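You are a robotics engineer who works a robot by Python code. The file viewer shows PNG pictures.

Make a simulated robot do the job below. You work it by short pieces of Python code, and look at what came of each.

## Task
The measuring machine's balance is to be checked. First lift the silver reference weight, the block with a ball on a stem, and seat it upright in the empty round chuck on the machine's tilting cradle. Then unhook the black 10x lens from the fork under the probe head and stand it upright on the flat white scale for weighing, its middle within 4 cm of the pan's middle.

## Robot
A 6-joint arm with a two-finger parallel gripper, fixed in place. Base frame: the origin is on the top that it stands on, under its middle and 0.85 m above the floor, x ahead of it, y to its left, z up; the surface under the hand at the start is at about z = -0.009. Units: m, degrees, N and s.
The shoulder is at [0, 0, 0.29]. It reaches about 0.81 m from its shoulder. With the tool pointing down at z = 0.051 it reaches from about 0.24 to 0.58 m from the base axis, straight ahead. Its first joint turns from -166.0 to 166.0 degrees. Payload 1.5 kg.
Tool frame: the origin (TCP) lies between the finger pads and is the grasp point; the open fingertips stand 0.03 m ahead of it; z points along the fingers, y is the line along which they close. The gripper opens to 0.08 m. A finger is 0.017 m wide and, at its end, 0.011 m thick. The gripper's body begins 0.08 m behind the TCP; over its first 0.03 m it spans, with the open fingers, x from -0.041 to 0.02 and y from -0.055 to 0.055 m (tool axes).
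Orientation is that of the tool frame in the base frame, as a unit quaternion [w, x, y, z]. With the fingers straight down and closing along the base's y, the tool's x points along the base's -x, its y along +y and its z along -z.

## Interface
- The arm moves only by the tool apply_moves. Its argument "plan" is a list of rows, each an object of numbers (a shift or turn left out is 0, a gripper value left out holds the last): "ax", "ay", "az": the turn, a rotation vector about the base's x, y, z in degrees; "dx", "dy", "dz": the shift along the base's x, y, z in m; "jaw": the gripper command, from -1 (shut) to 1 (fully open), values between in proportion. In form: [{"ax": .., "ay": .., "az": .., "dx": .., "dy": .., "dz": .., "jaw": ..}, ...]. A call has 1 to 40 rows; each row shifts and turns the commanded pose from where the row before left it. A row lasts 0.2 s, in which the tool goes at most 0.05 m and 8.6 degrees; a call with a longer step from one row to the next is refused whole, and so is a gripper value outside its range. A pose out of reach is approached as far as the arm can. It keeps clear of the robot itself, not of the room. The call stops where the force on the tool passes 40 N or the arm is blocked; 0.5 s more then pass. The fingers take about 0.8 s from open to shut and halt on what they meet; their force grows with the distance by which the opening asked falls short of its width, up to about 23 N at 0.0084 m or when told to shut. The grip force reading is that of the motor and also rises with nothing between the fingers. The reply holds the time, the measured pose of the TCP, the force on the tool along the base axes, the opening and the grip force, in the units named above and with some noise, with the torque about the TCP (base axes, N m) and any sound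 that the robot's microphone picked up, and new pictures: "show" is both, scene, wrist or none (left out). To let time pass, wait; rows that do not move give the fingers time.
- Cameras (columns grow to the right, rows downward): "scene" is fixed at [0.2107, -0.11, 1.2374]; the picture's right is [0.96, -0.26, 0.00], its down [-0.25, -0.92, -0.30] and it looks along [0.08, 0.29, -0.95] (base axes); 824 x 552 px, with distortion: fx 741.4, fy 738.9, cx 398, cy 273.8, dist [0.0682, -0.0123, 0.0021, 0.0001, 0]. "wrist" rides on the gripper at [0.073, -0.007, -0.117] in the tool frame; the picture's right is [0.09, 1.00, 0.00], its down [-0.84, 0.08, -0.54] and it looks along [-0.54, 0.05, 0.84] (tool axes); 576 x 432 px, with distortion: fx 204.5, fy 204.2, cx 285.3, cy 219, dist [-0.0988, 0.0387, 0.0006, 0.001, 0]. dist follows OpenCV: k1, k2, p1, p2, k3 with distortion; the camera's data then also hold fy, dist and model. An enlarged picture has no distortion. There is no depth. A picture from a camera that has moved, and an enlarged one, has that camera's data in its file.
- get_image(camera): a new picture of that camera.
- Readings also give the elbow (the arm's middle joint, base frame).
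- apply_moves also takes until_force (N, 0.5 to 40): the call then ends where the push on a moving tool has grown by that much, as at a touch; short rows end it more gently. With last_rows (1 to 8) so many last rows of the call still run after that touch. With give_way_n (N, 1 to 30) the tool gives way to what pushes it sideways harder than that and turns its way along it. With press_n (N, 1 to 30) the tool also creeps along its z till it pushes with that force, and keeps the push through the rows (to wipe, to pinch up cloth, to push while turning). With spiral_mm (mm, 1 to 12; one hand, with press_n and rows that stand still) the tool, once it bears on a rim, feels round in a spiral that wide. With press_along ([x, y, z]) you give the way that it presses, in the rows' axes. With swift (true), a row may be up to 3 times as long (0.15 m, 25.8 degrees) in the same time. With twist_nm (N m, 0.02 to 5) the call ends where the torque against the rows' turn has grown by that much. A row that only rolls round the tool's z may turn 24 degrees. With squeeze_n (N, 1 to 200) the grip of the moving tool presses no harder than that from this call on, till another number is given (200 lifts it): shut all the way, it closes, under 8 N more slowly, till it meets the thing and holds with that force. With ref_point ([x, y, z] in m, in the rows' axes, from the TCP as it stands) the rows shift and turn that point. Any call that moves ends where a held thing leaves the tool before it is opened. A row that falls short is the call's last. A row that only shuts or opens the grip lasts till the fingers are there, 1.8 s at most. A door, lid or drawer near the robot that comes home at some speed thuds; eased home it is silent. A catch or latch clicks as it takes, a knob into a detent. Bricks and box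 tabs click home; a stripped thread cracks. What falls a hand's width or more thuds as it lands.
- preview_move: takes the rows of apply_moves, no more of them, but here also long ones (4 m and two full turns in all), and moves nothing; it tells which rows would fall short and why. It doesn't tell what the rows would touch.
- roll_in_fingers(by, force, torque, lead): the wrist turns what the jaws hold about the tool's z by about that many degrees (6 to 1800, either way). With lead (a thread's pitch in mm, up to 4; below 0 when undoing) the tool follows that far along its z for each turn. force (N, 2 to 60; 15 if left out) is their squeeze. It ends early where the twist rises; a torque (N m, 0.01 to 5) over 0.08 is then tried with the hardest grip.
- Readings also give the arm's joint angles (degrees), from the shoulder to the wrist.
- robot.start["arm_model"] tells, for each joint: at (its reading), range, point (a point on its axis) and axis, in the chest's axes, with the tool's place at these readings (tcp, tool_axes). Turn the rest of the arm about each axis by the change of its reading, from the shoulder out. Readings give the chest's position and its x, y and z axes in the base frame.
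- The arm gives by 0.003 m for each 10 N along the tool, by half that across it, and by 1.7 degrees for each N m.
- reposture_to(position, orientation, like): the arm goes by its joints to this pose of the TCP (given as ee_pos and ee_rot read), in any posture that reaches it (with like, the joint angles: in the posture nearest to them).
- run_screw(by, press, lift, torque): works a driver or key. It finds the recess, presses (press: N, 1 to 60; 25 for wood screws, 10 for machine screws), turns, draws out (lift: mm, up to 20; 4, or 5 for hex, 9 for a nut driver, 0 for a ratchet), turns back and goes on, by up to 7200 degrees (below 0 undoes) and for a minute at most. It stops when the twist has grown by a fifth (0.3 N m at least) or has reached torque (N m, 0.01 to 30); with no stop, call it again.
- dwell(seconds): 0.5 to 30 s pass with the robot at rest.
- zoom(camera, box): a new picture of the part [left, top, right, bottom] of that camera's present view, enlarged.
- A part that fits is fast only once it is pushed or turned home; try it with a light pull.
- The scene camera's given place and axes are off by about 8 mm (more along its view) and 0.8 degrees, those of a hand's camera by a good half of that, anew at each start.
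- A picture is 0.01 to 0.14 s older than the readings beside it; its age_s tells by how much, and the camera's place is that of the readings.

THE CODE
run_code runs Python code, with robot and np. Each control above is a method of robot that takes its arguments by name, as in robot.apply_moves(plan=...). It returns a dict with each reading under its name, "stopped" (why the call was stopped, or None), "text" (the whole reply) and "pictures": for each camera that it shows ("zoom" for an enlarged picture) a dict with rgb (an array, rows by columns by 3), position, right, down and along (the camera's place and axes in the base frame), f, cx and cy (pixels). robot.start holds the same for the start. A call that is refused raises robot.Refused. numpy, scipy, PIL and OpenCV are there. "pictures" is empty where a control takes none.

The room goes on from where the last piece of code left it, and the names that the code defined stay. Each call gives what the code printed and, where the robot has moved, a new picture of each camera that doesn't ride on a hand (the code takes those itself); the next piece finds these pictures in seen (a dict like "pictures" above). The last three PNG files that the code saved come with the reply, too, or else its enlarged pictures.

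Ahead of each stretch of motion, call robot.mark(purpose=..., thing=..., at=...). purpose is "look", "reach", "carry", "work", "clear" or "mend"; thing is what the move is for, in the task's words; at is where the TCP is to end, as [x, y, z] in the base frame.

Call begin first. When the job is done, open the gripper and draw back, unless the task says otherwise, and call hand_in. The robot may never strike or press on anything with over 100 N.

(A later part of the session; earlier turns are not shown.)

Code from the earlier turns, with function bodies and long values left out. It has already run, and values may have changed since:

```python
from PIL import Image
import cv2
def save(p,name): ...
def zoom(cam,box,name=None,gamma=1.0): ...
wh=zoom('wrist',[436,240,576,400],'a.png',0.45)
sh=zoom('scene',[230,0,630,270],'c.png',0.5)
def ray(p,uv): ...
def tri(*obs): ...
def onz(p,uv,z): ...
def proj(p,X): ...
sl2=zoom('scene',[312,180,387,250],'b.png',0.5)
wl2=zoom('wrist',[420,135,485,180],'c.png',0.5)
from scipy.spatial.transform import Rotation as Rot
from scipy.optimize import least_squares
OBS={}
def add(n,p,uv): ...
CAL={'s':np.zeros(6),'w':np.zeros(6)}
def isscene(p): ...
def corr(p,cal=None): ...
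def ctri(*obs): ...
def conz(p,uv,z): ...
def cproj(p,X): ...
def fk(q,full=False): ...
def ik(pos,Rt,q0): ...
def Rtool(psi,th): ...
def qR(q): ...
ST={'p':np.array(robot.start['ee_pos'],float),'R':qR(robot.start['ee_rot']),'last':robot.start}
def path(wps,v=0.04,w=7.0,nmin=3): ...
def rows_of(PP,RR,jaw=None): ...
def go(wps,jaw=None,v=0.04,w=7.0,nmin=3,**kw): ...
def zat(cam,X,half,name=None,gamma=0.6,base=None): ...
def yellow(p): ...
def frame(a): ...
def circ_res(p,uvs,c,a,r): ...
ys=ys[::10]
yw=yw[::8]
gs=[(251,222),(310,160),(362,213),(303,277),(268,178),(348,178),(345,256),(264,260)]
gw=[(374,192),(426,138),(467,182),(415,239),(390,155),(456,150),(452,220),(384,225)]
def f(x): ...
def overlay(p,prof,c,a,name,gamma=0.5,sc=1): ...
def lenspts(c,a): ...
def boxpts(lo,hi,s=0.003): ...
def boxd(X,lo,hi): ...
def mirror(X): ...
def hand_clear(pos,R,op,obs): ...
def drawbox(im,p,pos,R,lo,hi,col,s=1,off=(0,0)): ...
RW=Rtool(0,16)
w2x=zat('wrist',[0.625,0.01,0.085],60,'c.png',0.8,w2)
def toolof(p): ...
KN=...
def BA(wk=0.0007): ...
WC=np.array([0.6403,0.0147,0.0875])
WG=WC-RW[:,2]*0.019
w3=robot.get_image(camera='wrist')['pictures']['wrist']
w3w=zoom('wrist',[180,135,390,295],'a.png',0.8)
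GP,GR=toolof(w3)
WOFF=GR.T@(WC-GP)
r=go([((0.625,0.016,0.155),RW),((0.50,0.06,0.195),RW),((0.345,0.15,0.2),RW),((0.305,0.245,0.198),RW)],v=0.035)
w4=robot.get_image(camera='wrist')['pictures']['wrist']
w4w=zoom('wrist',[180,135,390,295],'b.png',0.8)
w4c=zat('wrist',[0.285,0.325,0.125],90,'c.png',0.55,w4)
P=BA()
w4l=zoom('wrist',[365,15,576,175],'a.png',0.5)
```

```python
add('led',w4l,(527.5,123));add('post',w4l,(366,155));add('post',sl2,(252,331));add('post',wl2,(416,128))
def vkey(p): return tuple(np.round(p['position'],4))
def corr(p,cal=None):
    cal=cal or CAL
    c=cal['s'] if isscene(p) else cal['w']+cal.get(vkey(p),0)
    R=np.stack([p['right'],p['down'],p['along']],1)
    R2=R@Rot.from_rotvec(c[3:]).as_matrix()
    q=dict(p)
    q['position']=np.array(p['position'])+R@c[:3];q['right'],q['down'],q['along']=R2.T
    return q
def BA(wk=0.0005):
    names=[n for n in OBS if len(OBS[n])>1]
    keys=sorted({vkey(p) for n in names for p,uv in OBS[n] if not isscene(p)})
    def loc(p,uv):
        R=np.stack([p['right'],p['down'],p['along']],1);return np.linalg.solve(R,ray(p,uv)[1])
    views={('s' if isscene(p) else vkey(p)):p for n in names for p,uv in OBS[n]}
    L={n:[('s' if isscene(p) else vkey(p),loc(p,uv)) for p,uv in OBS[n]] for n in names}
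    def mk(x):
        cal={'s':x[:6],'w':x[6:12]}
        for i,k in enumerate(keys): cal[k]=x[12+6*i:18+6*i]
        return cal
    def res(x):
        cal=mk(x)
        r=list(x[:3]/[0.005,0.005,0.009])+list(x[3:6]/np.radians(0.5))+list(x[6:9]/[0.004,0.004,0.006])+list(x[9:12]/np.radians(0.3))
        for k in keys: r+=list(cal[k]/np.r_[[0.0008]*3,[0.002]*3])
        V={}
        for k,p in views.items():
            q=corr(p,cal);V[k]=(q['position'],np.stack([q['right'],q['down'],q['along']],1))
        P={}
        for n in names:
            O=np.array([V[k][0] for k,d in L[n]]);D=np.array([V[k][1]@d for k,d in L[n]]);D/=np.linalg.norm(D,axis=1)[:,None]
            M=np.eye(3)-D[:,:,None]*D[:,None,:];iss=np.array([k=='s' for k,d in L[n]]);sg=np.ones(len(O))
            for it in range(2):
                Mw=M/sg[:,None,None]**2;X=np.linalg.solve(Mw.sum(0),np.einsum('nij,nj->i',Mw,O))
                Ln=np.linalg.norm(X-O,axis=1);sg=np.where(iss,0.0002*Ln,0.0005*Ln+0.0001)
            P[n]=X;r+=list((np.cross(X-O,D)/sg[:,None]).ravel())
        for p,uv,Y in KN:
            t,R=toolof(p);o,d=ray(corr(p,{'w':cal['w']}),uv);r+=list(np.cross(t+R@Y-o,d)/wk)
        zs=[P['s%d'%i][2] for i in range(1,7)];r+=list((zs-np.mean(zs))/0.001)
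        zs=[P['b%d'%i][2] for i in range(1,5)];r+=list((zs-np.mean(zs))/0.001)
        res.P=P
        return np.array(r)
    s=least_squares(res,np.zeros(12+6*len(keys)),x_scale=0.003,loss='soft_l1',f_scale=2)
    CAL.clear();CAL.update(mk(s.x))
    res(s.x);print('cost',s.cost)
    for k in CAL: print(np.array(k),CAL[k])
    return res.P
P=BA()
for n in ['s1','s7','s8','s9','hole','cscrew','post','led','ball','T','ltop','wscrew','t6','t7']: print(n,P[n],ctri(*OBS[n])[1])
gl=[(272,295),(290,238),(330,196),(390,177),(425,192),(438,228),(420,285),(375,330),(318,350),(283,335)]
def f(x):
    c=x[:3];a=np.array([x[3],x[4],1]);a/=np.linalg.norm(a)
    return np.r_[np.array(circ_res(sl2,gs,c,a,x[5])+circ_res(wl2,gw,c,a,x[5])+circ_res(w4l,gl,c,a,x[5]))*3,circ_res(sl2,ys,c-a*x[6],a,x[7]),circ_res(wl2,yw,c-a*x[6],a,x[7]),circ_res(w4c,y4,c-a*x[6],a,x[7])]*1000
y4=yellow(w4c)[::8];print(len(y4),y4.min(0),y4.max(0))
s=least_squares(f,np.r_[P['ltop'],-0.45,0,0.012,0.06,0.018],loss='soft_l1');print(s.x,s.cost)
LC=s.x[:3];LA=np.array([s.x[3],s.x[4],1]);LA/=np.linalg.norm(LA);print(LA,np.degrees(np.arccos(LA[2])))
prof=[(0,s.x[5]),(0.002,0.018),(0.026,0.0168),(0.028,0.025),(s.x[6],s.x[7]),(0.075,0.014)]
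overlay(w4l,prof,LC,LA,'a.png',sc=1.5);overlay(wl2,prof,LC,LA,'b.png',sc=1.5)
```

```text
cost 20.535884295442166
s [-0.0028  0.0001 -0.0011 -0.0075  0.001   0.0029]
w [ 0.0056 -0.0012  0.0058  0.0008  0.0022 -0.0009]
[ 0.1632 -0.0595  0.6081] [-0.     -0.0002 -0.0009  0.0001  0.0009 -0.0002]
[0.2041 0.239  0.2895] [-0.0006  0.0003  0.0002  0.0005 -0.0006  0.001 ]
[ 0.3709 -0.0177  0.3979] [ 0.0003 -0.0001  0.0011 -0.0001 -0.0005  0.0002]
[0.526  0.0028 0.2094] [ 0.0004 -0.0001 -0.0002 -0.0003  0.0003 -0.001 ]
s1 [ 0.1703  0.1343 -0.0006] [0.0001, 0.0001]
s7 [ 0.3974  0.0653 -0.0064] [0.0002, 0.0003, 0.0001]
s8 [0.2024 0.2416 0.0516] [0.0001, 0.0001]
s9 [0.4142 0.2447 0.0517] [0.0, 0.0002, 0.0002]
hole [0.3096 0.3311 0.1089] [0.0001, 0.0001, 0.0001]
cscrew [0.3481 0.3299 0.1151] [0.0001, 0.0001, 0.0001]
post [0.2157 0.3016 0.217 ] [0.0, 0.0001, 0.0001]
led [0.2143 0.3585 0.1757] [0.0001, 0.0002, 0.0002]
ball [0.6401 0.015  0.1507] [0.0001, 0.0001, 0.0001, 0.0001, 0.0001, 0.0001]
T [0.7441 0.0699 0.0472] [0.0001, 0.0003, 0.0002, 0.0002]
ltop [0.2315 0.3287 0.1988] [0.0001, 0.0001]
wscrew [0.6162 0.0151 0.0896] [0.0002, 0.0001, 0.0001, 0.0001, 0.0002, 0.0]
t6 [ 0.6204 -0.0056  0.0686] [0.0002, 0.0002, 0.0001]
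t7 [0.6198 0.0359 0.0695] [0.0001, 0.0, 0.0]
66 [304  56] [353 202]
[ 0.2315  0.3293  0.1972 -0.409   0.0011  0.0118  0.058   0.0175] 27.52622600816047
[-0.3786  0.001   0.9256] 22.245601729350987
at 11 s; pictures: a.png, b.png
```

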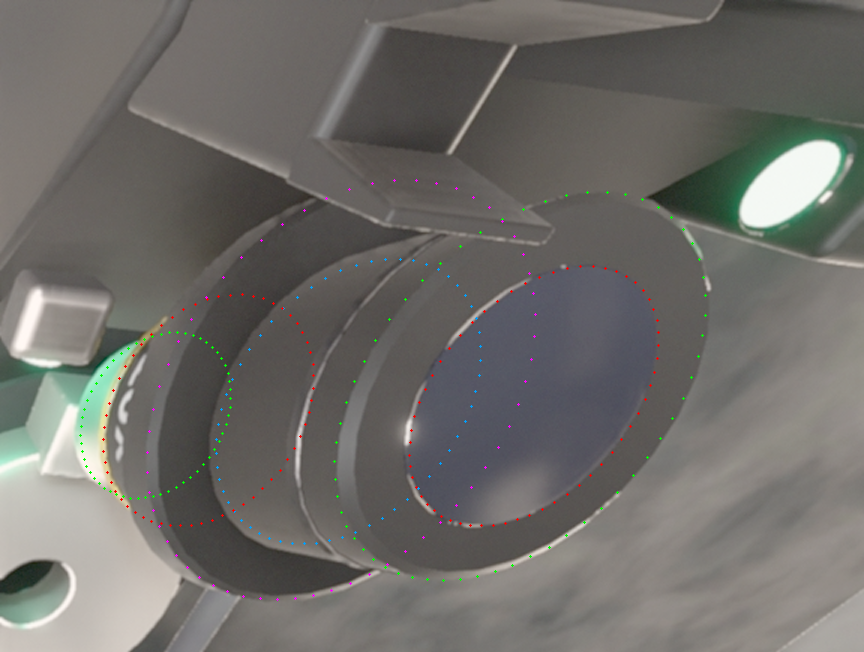

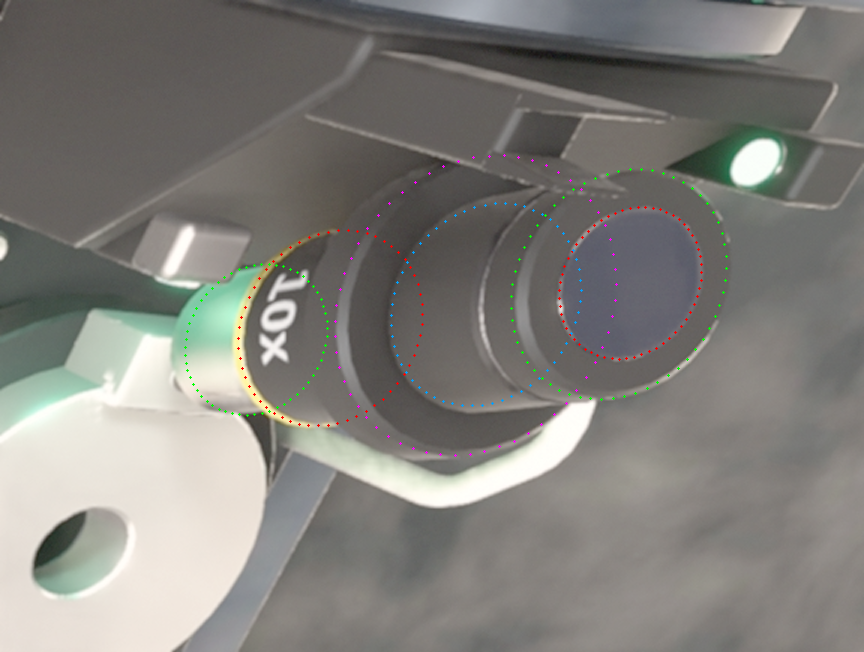

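```python
print('peg edge',[conz(w2x,(290,136),z) for z in (0.047,0.049,0.051)],toolof(w4)[0])
H=np.array([0.3096,0.3307,0.109])
def sync(p):
    ST['p']=(toolof(p)[0]+np.array(ST['last']['ee_pos']))/2
sync(w4)
robot.mark(purpose='carry',thing='silver reference weight',at=[0.305,0.330,0.1456])
r=go([((0.3055,0.315,0.192),RW),((0.305,0.3302,0.176),RW)],v=0.025)
w5=robot.get_image(camera='wrist')['pictures']['wrist'];Image.fromarray((255*(w5['rgb']/255.)**0.6).astype(np.uint8)).save('a.png')
print(toolof(w5)[0])
w5c=zat('wrist',H,60,'b.png',0.6,w5)
w5l=zat('wrist',LC-LA*0.03,110,'c.png',0.5,w5)
print(cproj(w5c,H))
```

```text
peg edge [array([0.633, 0.015, 0.047]), array([0.6317, 0.0149, 0.049 ]), array([0.6303, 0.0148, 0.051 ])] [0.3066 0.2462 0.1973]
t: 12.3
ee_pos: [0.3032, 0.3295, 0.1751]
ee_rot: [0.139, 0.0, 0.99, 0.0]
ft_force: [-0.4, -0.4, -4.5]
wrist_torque: [-0.01, 0.0, 0.01]
opening: 0.0569
grasp_force: 23.6
joint angles: [-53.7, 28.3, 0.0, 99.5, -32.2, 51.3, 52.9]
elbow: [0.1012, 0.138, 0.5405]
joints allow a turn about the tool's z of: [120.0, -220.0]
chest position: [0.0004, 0.0003, 0.2908]
chest axes: [[1.0, 0.0, 0.0], [0.0, 1.0, -0.0001], [0.0, 0.0001, 1.0]]
cmd [0.305  0.3302 0.176 ] rot err [0.     0.0154 0.    ]
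[0.3041 0.3299 0.1759]
[[289.4056 227.8233]]
at 12 s; pictures: scene, a.png, b.png, c.png
```

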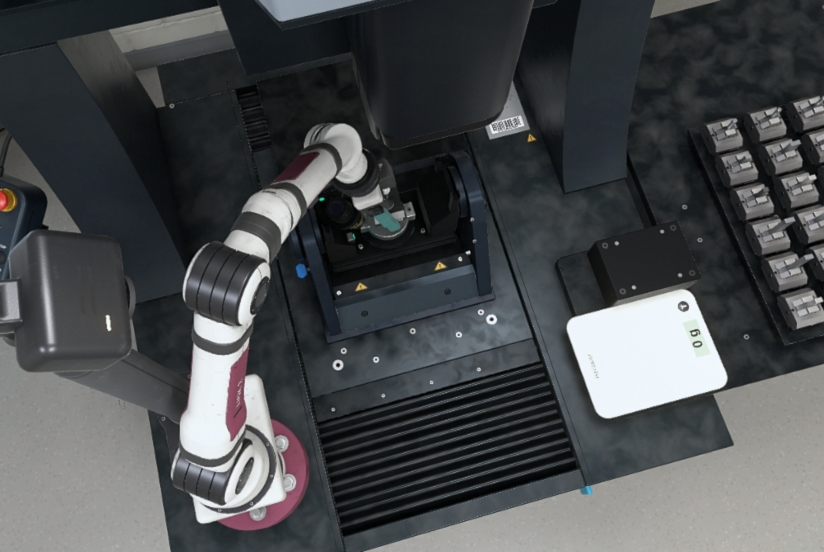

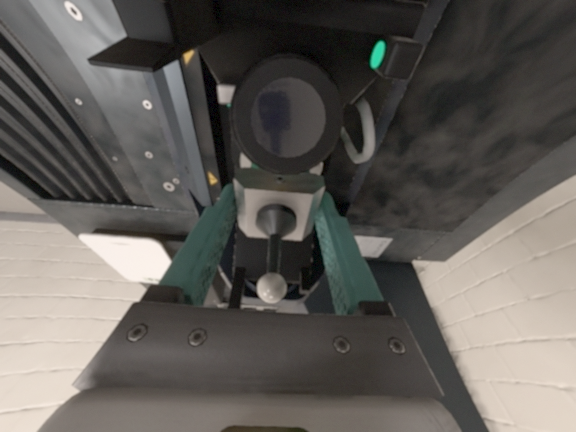

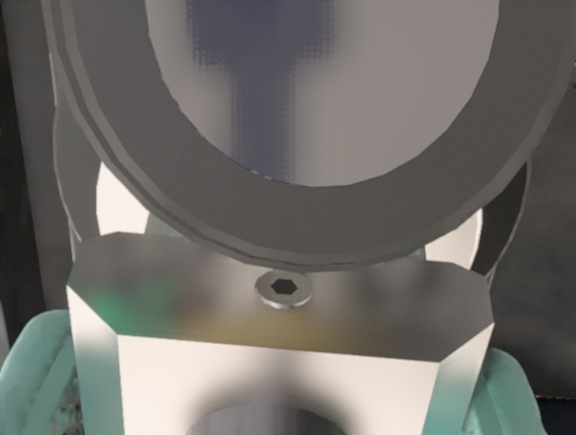

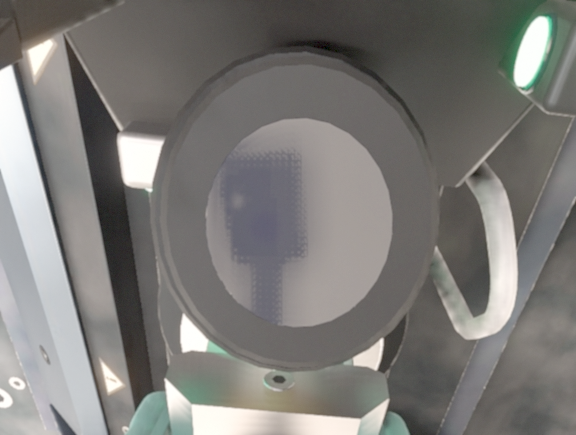

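```python
overlay(w5c,[(0,0.0098),(0,0.0352)],H,np.array([0,0,1.]),'a.png',0.6,1.5)
overlay(w4c,[(0,0.0098),(0,0.0352)],H,np.array([0,0,1.]),'b.png',0.6,1.5)
s5=zat('scene',H+[0,0,0.03],55,None)
t,R=toolof(w5);wc=t+R@WOFF;print('weight centre',wc)
im=np.ascontiguousarray((255*(s5['rgb']/255.)**0.6).astype(np.uint8))
drawbox(im,s5,wc,np.eye(3),[-0.0232,-0.0285,-0.0055],[0.0232,0.0285,0.0055],(255,0,0))
Image.fromarray(im).save('c.png')
```

```text
weight centre [0.3087 0.3305 0.1574]
at 12 s; pictures: a.png, b.png, c.png
```

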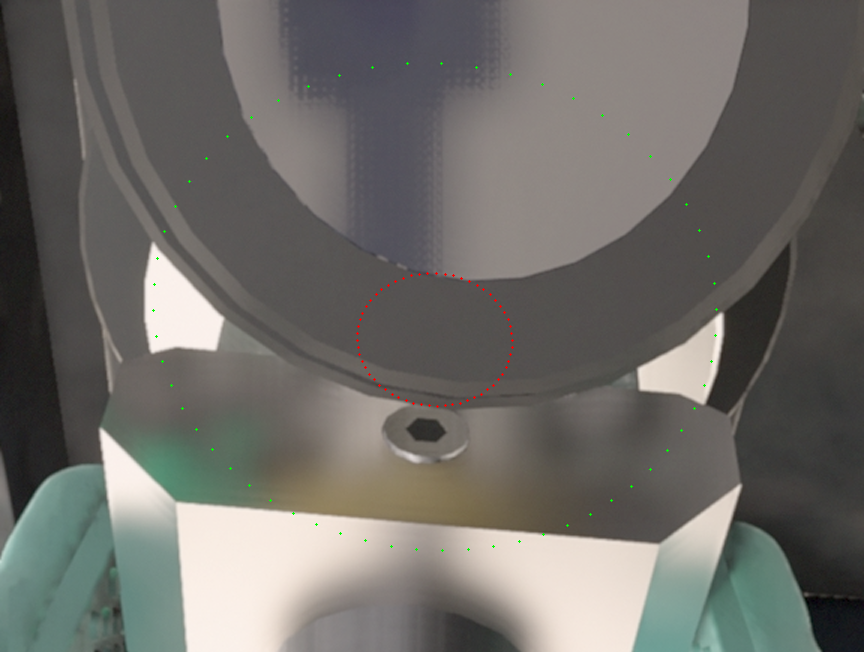

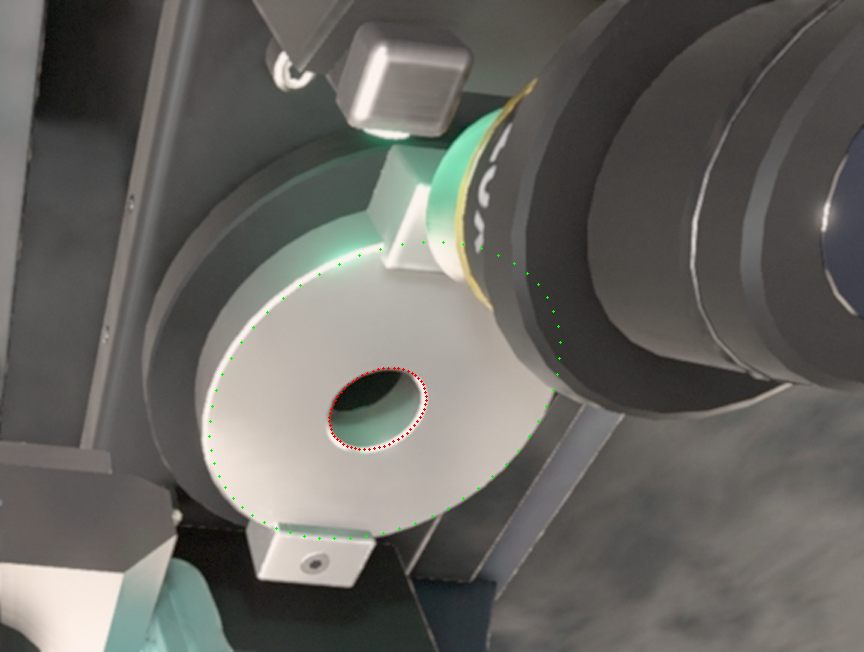

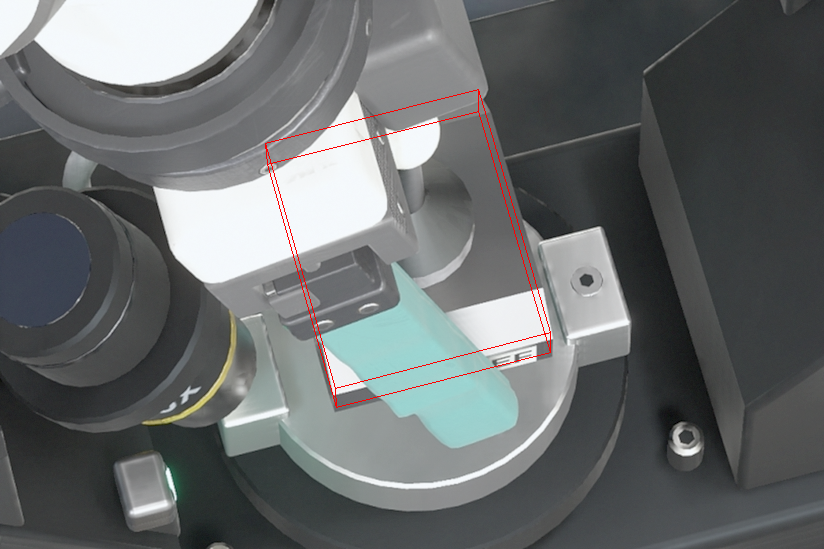

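```python
robot.mark(purpose='carry',thing='silver reference weight',at=[0.305,0.330,0.1456])
plan=[dict(dx=0.001,dz=-0.005)]+[dict(dz=-0.004)]*5+[dict(dz=-0.002)]*5
r=robot.apply_moves(plan=plan,until_force=5);ST['last']=r;print(r['text'])
w6=robot.get_image(camera='wrist')['pictures']['wrist'];Image.fromarray((255*(w6['rgb']/255.)**0.6).astype(np.uint8)).save('a.png')
print(toolof(w6)[0])
s6=zat('scene',H+[0,0,0.03],55,'b.png')
```

```text
t: 14.8
ee_pos: [0.3057, 0.3293, 0.1471]
ee_rot: [0.139, 0.0, 0.99, 0.001]
ft_force: [-0.4, -0.7, -3.0]
wrist_torque: [0.0, 0.02, 0.03]
opening: 0.0569
grasp_force: 22.9
joint angles: [-53.6, 31.4, 0.0, 101.2, -32.4, 45.9, 56.6]
elbow: [0.1078, 0.1431, 0.5286]
joints allow a turn about the tool's z of: [110.0, -230.0]
chest position: [0.0004, 0.0003, 0.2908]
chest axes: [[1.0, 0.0, 0.0], [0.0, 1.0, 0.0], [0.0, 0.0, 1.0]]
stopped in row 10: the force on the tool changed by as much as was asked; the commanded pose now lies on the row's line, as far along as the tool got
[0.3044 0.328  0.1472]
at 15 s; pictures: scene, a.png, b.png
```

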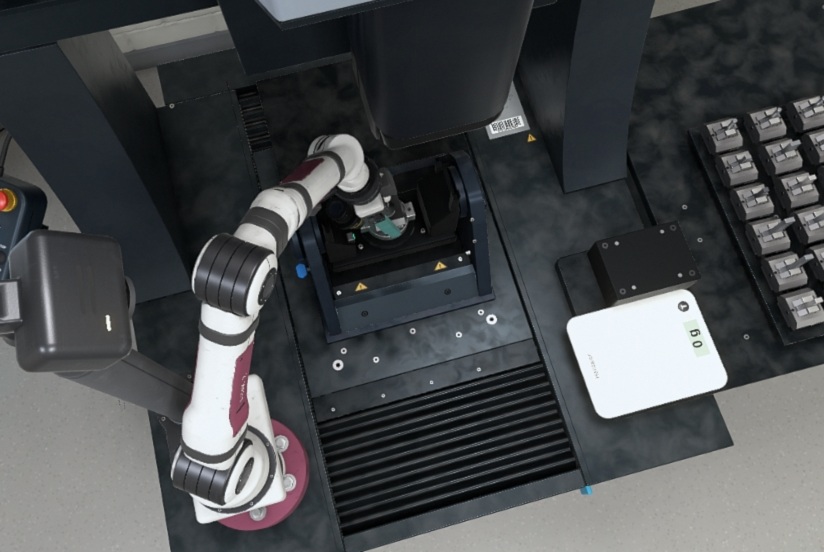

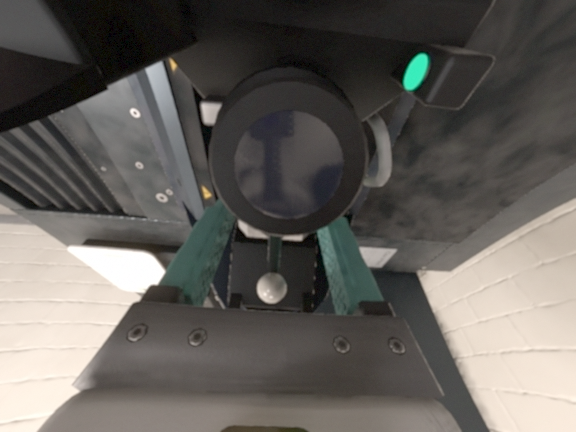

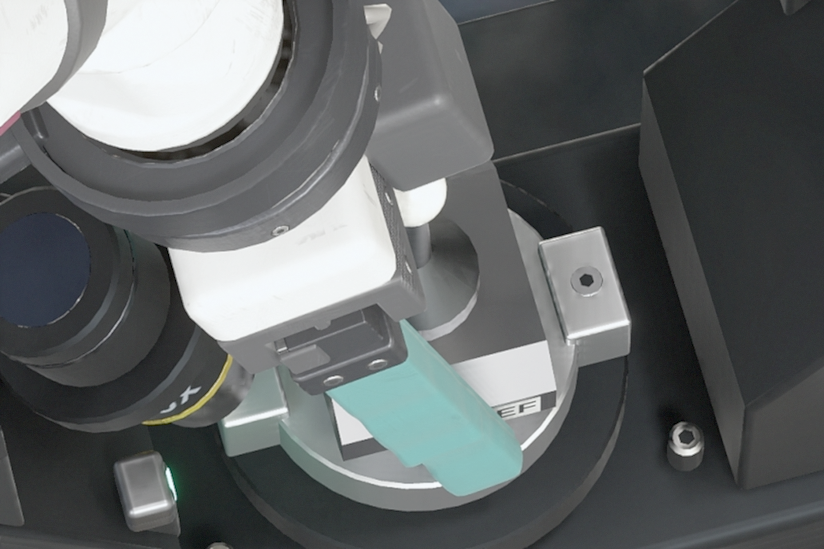

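```python
robot.mark(purpose='work',thing='silver reference weight',at=[0.305,0.329,0.146])
r=robot.apply_moves(plan=[dict(dz=-0.0018),dict(),dict()]);ST['last']=r;print(r['text'])
w6=robot.get_image(camera='wrist')['pictures']['wrist'];print(toolof(w6)[0])
print('cheek top front',ctri((sl2,(222,492)),(wl2,(247,25))))
print('cheek inner front',ctri((sl2,(458,517)),(wl2,(52,163)),(w4c,(199,50))))
print('post base',ctri((sl2,(291,484)),(wl2,(205,77)),(w4l,(86,72))))
print('post tip2',ctri((sl2,(195,346)),(wl2,(444,77))))
print('sensor',ctri((sl2,(417,440)),(w4c,(283,56))))
print('ledtop',ctri((sl2,(180,100)),(wl2,(555,117)),(w5,(404,60))))
w6a=zoom('wrist',[130,0,430,225],'a.png',0.4)
Image.fromarray(cv2.resize((255*(w5['rgb'][0:200,130:450]/255.)**0.4).astype(np.uint8),None,fx=3,fy=3,interpolation=cv2.INTER_CUBIC)).save('b.png')
```

```text
t: 15.5
ee_pos: [0.3058, 0.3294, 0.1471]
ee_rot: [0.139, 0.0, 0.99, 0.001]
ft_force: [0.0, 0.1, 3.0]
mean force: [-0.32, -0.51, 2.1]
wrist_torque: [-0.05, 0.14, 0.04]
opening: 0.0569
grasp_force: 23.2
joint angles: [-53.6, 31.4, 0.0, 101.2, -32.4, 45.9, 56.6]
elbow: [0.1093, 0.146, 0.5305]
joints allow a turn about the tool's z of: [110.0, -230.0]
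chest position: [0.0004, 0.0003, 0.2908]
chest axes: [[1.0, 0.0, 0.0], [0.0, 1.0, 0.0], [0.0, 0.0, 1.0]]
[0.3044 0.3281 0.1473]
cheek top front (array([0.2026, 0.29  , 0.1682]), [0.0001, 0.0001])
cheek inner front (array([0.2471, 0.2888, 0.1245]), [0.0005, 0.0004, 0.0004])
post base (array([0.2159, 0.2897, 0.1634]), [0.0001, 0.0001, 0.0001])
post tip2 (array([0.2047, 0.3016, 0.2166]), [0.0001, 0.0001])
sensor (array([0.2428, 0.3013, 0.1403]), [0.0005, 0.0005])
ledtop (array([0.2142, 0.3665, 0.1822]), [0.0003, 0.0002, 0.0002])
at 16 s; pictures: scene, a.png, b.png
```

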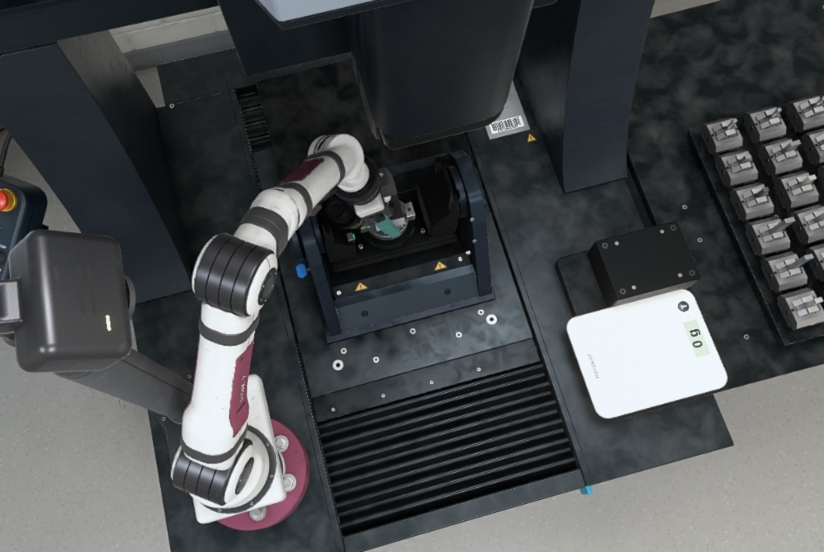

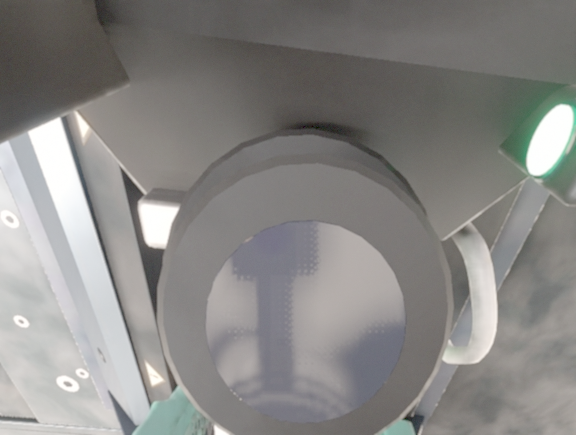

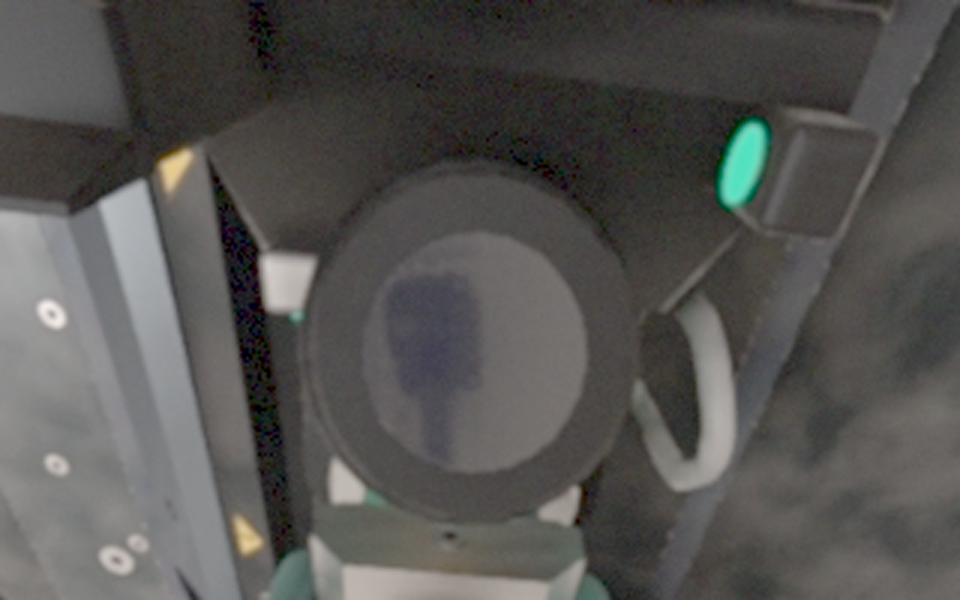

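```python
overlay(w5l,prof,LC,LA,'a.png',0.5,1.5)
LPROF=[(0,0.0165),(0.002,0.018),(0.008,0.018),(0.009,0.017),(0.0259,0.017),(0.026,0.024),(0.028,0.0255),(0.038,0.0255),(0.0381,0.018),(0.058,0.0178),(0.061,0.014),(0.079,0.014)]
OB={'postL':boxpts([0.203,0.289,0.16],[0.2165,0.3025,0.2175]),'ledL':boxpts([0.207,0.357,0.155],[0.221,0.373,0.184]),'sensor':boxpts([0.236,0.294,0.125],[0.25,0.308,0.143])}
ck=boxpts([0.19,0.289,0],[0.247,0.37,0.001]);ck[:,2]=np.minimum(0.1682,0.1682-(ck[:,0]-0.2026));OB['cheek']=ck
OB['frameL']=boxpts([0.15,0.27,0.195],[0.2,0.39,0.2])
OB['weight']=np.vstack([boxpts(H+[-0.023,-0.0285,0.006],H+[0.023,0.0285,0.032]),boxpts(H+[-0.008,-0.008,0.03],H+[0.008,0.008,0.09])])
for z in (0.46,0.48,0.5): print(z,[conz(sh,uv,z) for uv in [(335,303),(545,252),(300,275),(255,120)]])
for uv in [(300,300),(500,138),(452,118),(520,66),(388,110)]:
    o,d=ray(corr(wh),uv);print('head',[o+d*(y-o[1])/d[1] for y in (0.26,0.28)])
RL=Rtool(0,3);COL=LC-LA*0.032;LG=COL-RL[:,2]*0.016;print('LG',LG)
ST['p']=np.array([0.3051,0.3288,0.1455]);ST['R']=RW
wps=[((0.297,0.329,0.178),Rtool(0,13)),((0.272,0.329,0.19),Rtool(0,8)),(LG,RL)]
PP,RR=path(wps,0.02)
q=ST['last']['joint angles']
for p_,R_ in zip(PP,RR):
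    o=hand_clear(p_,R_,0.072,dict(OB,lens=lenspts(LC,LA)));q,e=ik(p_,R_,q)
    print(p_,[(k,float(round(v*1000,1))) for k,v in sorted(o.items(),key=lambda kv:kv[1])[:4]],q.round())
tilt=np.degrees(np.arccos(LA[2]))
for ps in (-180,-170,-160,-150):
    Rp=Rot.from_euler('z',ps,degrees=True).as_matrix()@Rot.align_vectors([[0,0,1]],[LA])[0].as_matrix()@RL
    pp=np.array([0.643,0.015,0.047+0.047])-Rp[:,2]*0.016
    print(ps,Rp[:,2],ik(pp,Rp,[0,70,0,35,-20,70,140]),ik(pp+[0,0,0.04],Rp,[0,70,0,35,-20,70,140]))
```

```text
0.46 [array([0.3057, 0.2721, 0.46  ]), array([0.4306, 0.2713, 0.46  ]), array([0.2911, 0.2945, 0.46  ]), array([0.2916, 0.4002, 0.46  ])]
0.48 [array([0.3032, 0.2623, 0.48  ]), array([0.4249, 0.2615, 0.48  ]), array([0.2889, 0.2841, 0.48  ]), array([0.2894, 0.3871, 0.48  ])]
0.5 [array([0.3007, 0.2525, 0.5   ]), array([0.4192, 0.2518, 0.5   ]), array([0.2868, 0.2737, 0.5   ]), array([0.2873, 0.374 , 0.5   ])]
head [array([0.4179, 0.26  , 0.4843]), array([0.4341, 0.28  , 0.4768])]
head [array([0.3029, 0.26  , 0.4779]), array([0.3117, 0.28  , 0.4699])]
head [array([0.3067, 0.26  , 0.4656]), array([0.3158, 0.28  , 0.4569])]
head [array([0.2775, 0.26  , 0.4655]), array([0.2847, 0.28  , 0.4568])]
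head [array([0.3192, 0.26  , 0.4514]), array([0.3291, 0.28  , 0.4417])]
LG [0.2428 0.3293 0.1836]
[0.3051 0.3288 0.1455] [('fing-weight', 5.6), ('cam-postL', 7.6), ('body-lens', 15.6), ('cam-frameL', 18.9)] [-54.  32.   0. 101. -32.  46.  57.]
[0.3047 0.3289 0.1537] [('fing-weight', 5.7), ('cam-postL', 16.5), ('body-lens', 22.9), ('cam-frameL', 28.4)] [-53.  31.   0. 100. -31.  48.  54.]
[0.3017 0.329  0.1679] [('fing-weight', 5.8), ('fing-lens', 31.7), ('cam-postL', 32.7), ('body-lens', 35.9)] [-53.  29.   0.  99. -30.  51.  51.]
[0.2951 0.329  0.1802] [('fing-weight', 9.9), ('fing-lens', 29.4), ('fing-sensor', 43.6), ('body-lens', 48.1)] [-53.  28.   0.  98. -28.  55.  47.]
[0.2794 0.329  0.1888] [('fing-weight', 19.2), ('fing-lens', 20.7), ('fing-sensor', 29.8), ('fing-cheek', 44.5)] [-54.  27.   0.  98. -25.  59.  44.]
[0.2628 0.329  0.1896] [('fing-lens', 12.2), ('fing-sensor', 17.6), ('fing-weight', 23.8), ('fing-ledL', 31.2)] [-54.  26.   0.  99. -23.  61.  42.]
[0.2496 0.3292 0.1866] [('fing-lens', 10.4), ('fing-sensor', 13.1), ('fing-ledL', 17.7), ('fing-postL', 19.8)] [-55.  26.   0.  99. -21.  62.  41.]
[0.2428 0.3293 0.1836] [('fing-sensor', 10.2), ('fing-lens', 10.5), ('fing-ledL', 10.7), ('fing-cheek', 13.0)] [-55.  26.   0. 100. -20.  62.  40.]
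-180 [ 0.3296 -0.0011 -0.9441] (array([ -1.5577,  67.127 ,   0.    ,  40.7467, -17.415 ,  61.8952,
       165.2095]), np.float64(1.1410923953199134e-09)) (array([ -1.5576,  64.5556,   0.    ,  37.7212, -19.5403,  68.6826,
       162.9548]), np.float64(6.085045344273476e-12))
-170 [ 0.3248  0.0562 -0.9441] (array([ -0.1554,  67.4955,   0.    ,  39.9921, -13.0154,  62.7318,
       151.3964]), np.float64(1.2558450607971726e-09)) (array([ -0.1552,  64.9712,   0.    ,  36.8832, -15.4638,  69.5593,
       149.6469]), np.float64(2.7047557607299734e-15))
-160 [ 0.3101  0.1117 -0.9441] (array([  1.1951,  69.0196,   0.    ,  36.8718,  -9.8468,  66.0512,
       137.3335]), np.float64(7.238077037913317e-11)) (array([  1.1953,  66.7213,   0.    ,  33.3485, -12.6591,  73.1017,
       135.9336]), np.float64(3.3667168768014083e-13))
-150 [ 0.286   0.1639 -0.9441] (array([  2.4365,  72.1579,   0.    ,  30.4359,  -8.5246,  72.3117,
       123.3842]), np.float64(1.164063855449312e-14)) (array([  2.4366,  70.6285,   0.    ,  25.4099, -11.9276,  80.2911,
       122.0011]), np.float64(6.189520721794548e-15))
at 16 s; pictures: a.png
```

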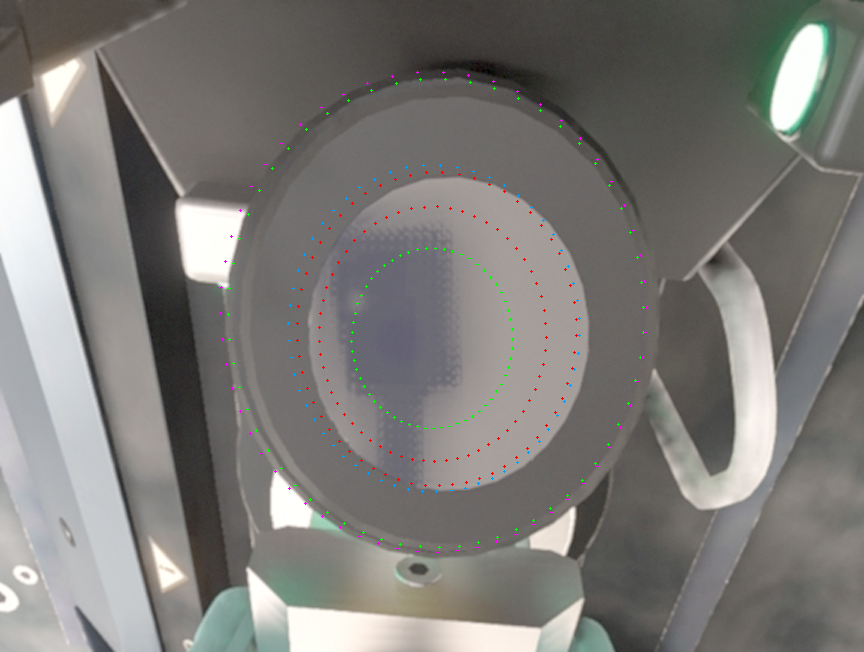

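```python
LC[1]=0.3301;COL=LC-LA*0.032;LG=COL-RL[:,2]*0.016
robot.mark(purpose='clear',thing='silver reference weight',at=[0.297,0.329,0.178])
r=robot.apply_moves(plan=[{'jaw':0.8}]);print(r['opening'],r['ee_pos'],r['ft_force'],r['stopped'])
robot.mark(purpose='reach',thing='black 10x lens',at=LG.tolist())
if r['opening']>0.068:
    r=go([((0.297,0.3295,0.178),Rtool(0,13)),((0.272,0.33,0.19),Rtool(0,8)),(LG,RL)],v=0.02)
w7=robot.get_image(camera='wrist')['pictures']['wrist'];print(toolof(w7)[0])
w7l=zat('wrist',COL,100,'a.png',0.5,w7)
overlay(w7l,prof,LC,LA,'b.png',0.5,1.5)
s7=zat('scene',H+[-0.03,0,0.04],70,'c.png')
```

```text
0.0717 [0.3058, 0.3294, 0.1472] [-0.3, 0.4, 0.6] None
t: 18.5
ee_pos: [0.2431, 0.3308, 0.1839]
ee_rot: [0.026, -0.002, 1.0, -0.001]
ft_force: [0.8, 0.0, -0.5]
wrist_torque: [0.0, 0.04, -0.01]
opening: 0.0717
grasp_force: 0.0
joint angles: [-55.0, 25.9, 0.0, 99.6, -19.7, 61.8, 40.0]
elbow: [0.0924, 0.1278, 0.548]
joints allow a turn about the tool's z of: [130.0, -210.0]
chest position: [0.0004, 0.0003, 0.2908]
chest axes: [[1.0, 0.0, 0.0], [0.0, 1.0, 0.0], [0.0, 0.0, 1.0]]
cmd [0.2428 0.3301 0.1836] rot err [-0.1205  0.0213  0.226 ]
[0.2433 0.3312 0.1842]
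at 18 s; pictures: scene, a.png, b.png, c.png
```

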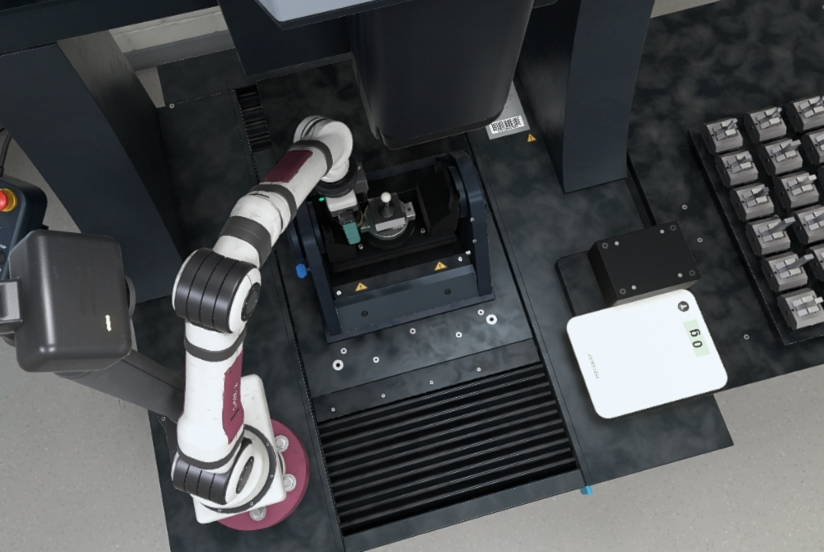

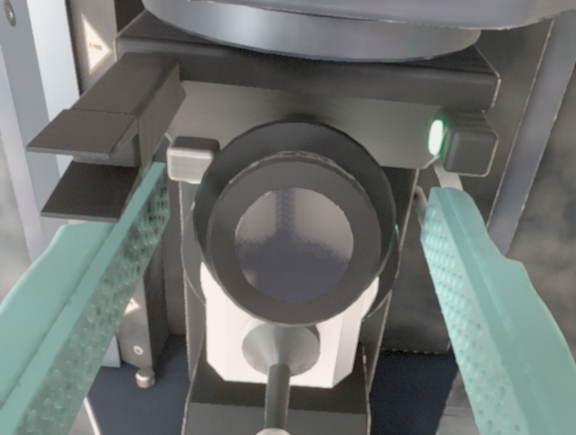

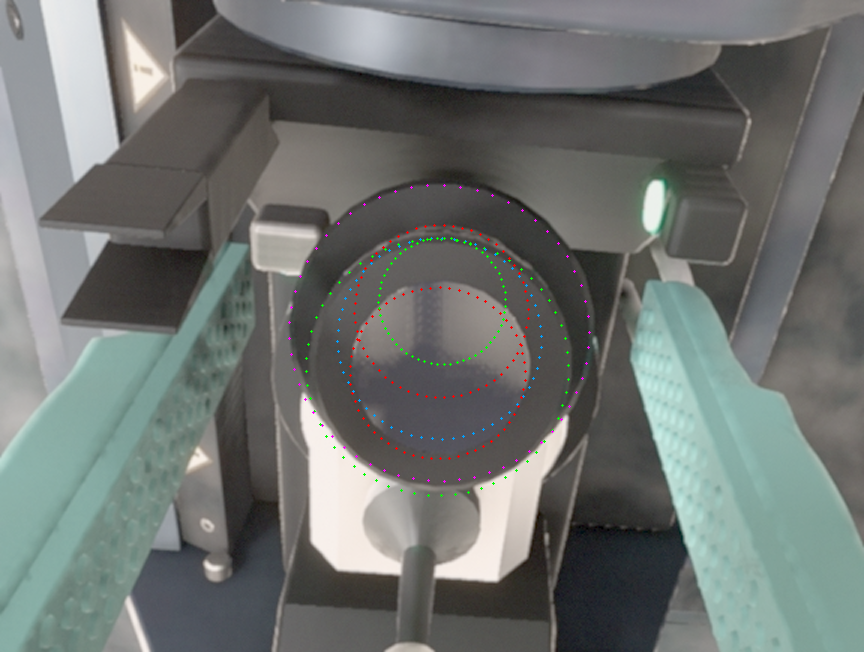

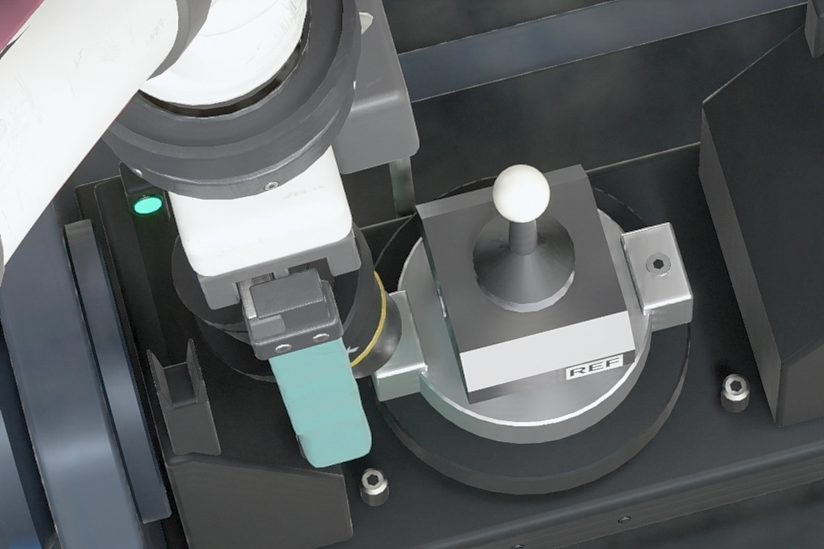

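```python
print('ball',conz(s7,(521,194),0.1507+0.0415),[conz(s7,uv,0.1008+0.0415) for uv in [(417,206),(582,166),(627,312),(461,352)]])
robot.mark(purpose='reach',thing='black 10x lens',at=LG.tolist())
r=robot.apply_moves(plan=[{'jaw':-1}]);ST['last']=r;print(r['text'])
w8=robot.get_image(camera='wrist')['pictures']['wrist']
w8l=zoom('wrist',[180,130,380,280],'a.png',0.5)
if 0.044<r['opening']<0.054:
    sync(w8)
    robot.mark(purpose='carry',thing='black 10x lens',at=[0.64,0.013,0.11])
    r=go([(ST['p']+[0,0,0.03],RL)],v=0.012,until_force=10)
w9=robot.get_image(camera='wrist')['pictures']['wrist']
w9l=zoom('wrist',[180,130,380,280],'b.png',0.5)
s9=zat('scene',H+[-0.06,0,0.14],100,'c.png')
```

```text
ball [0.3092 0.3284 0.1922] [array([0.2856, 0.3534, 0.1423]), array([0.3324, 0.3528, 0.1423]), array([0.3328, 0.308 , 0.1423]), array([0.2862, 0.3087, 0.1423])]
t: 19.5
ee_pos: [0.2431, 0.3308, 0.1839]
ee_rot: [0.024, -0.002, 1.0, -0.001]
ft_force: [0.8, -1.0, 0.4]
mean force: [-0.19, -0.27, 0.11]
wrist_torque: [0.01, 0.03, -0.02]
opening: 0.0503
grasp_force: 22.9
joint angles: [-55.0, 25.9, 0.0, 99.6, -19.7, 61.8, 39.9]
elbow: [0.0924, 0.1278, 0.548]
joints allow a turn about the tool's z of: [130.0, -210.0]
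chest position: [0.0004, 0.0003, 0.2908]
chest axes: [[1.0, 0.0, 0.0], [0.0, 1.0, 0.0], [0.0, 0.0, 1.0]]
t: 21.2
ee_pos: [0.2442, 0.33, 0.2151]
ee_rot: [0.026, -0.002, 1.0, 0.0]
ft_force: [-0.1, -0.3, -2.2]
wrist_torque: [0.01, 0.01, 0.01]
opening: 0.0503
grasp_force: 22.7
joint angles: [-54.9, 23.3, 0.0, 96.9, -21.6, 68.2, 37.4]
elbow: [0.0841, 0.1222, 0.5534]
joints allow a turn about the tool's z of: [130.0, -210.0]
chest position: [0.0004, 0.0003, 0.2908]
chest axes: [[1.0, 0.0, 0.0], [0.0, 1.0, 0.0], [0.0, 0.0, 1.0]]
cmd [0.2432 0.331  0.214 ] rot err [-0.006   0.0213  0.229 ]
at 21 s; pictures: scene, a.png, b.png, c.png
```

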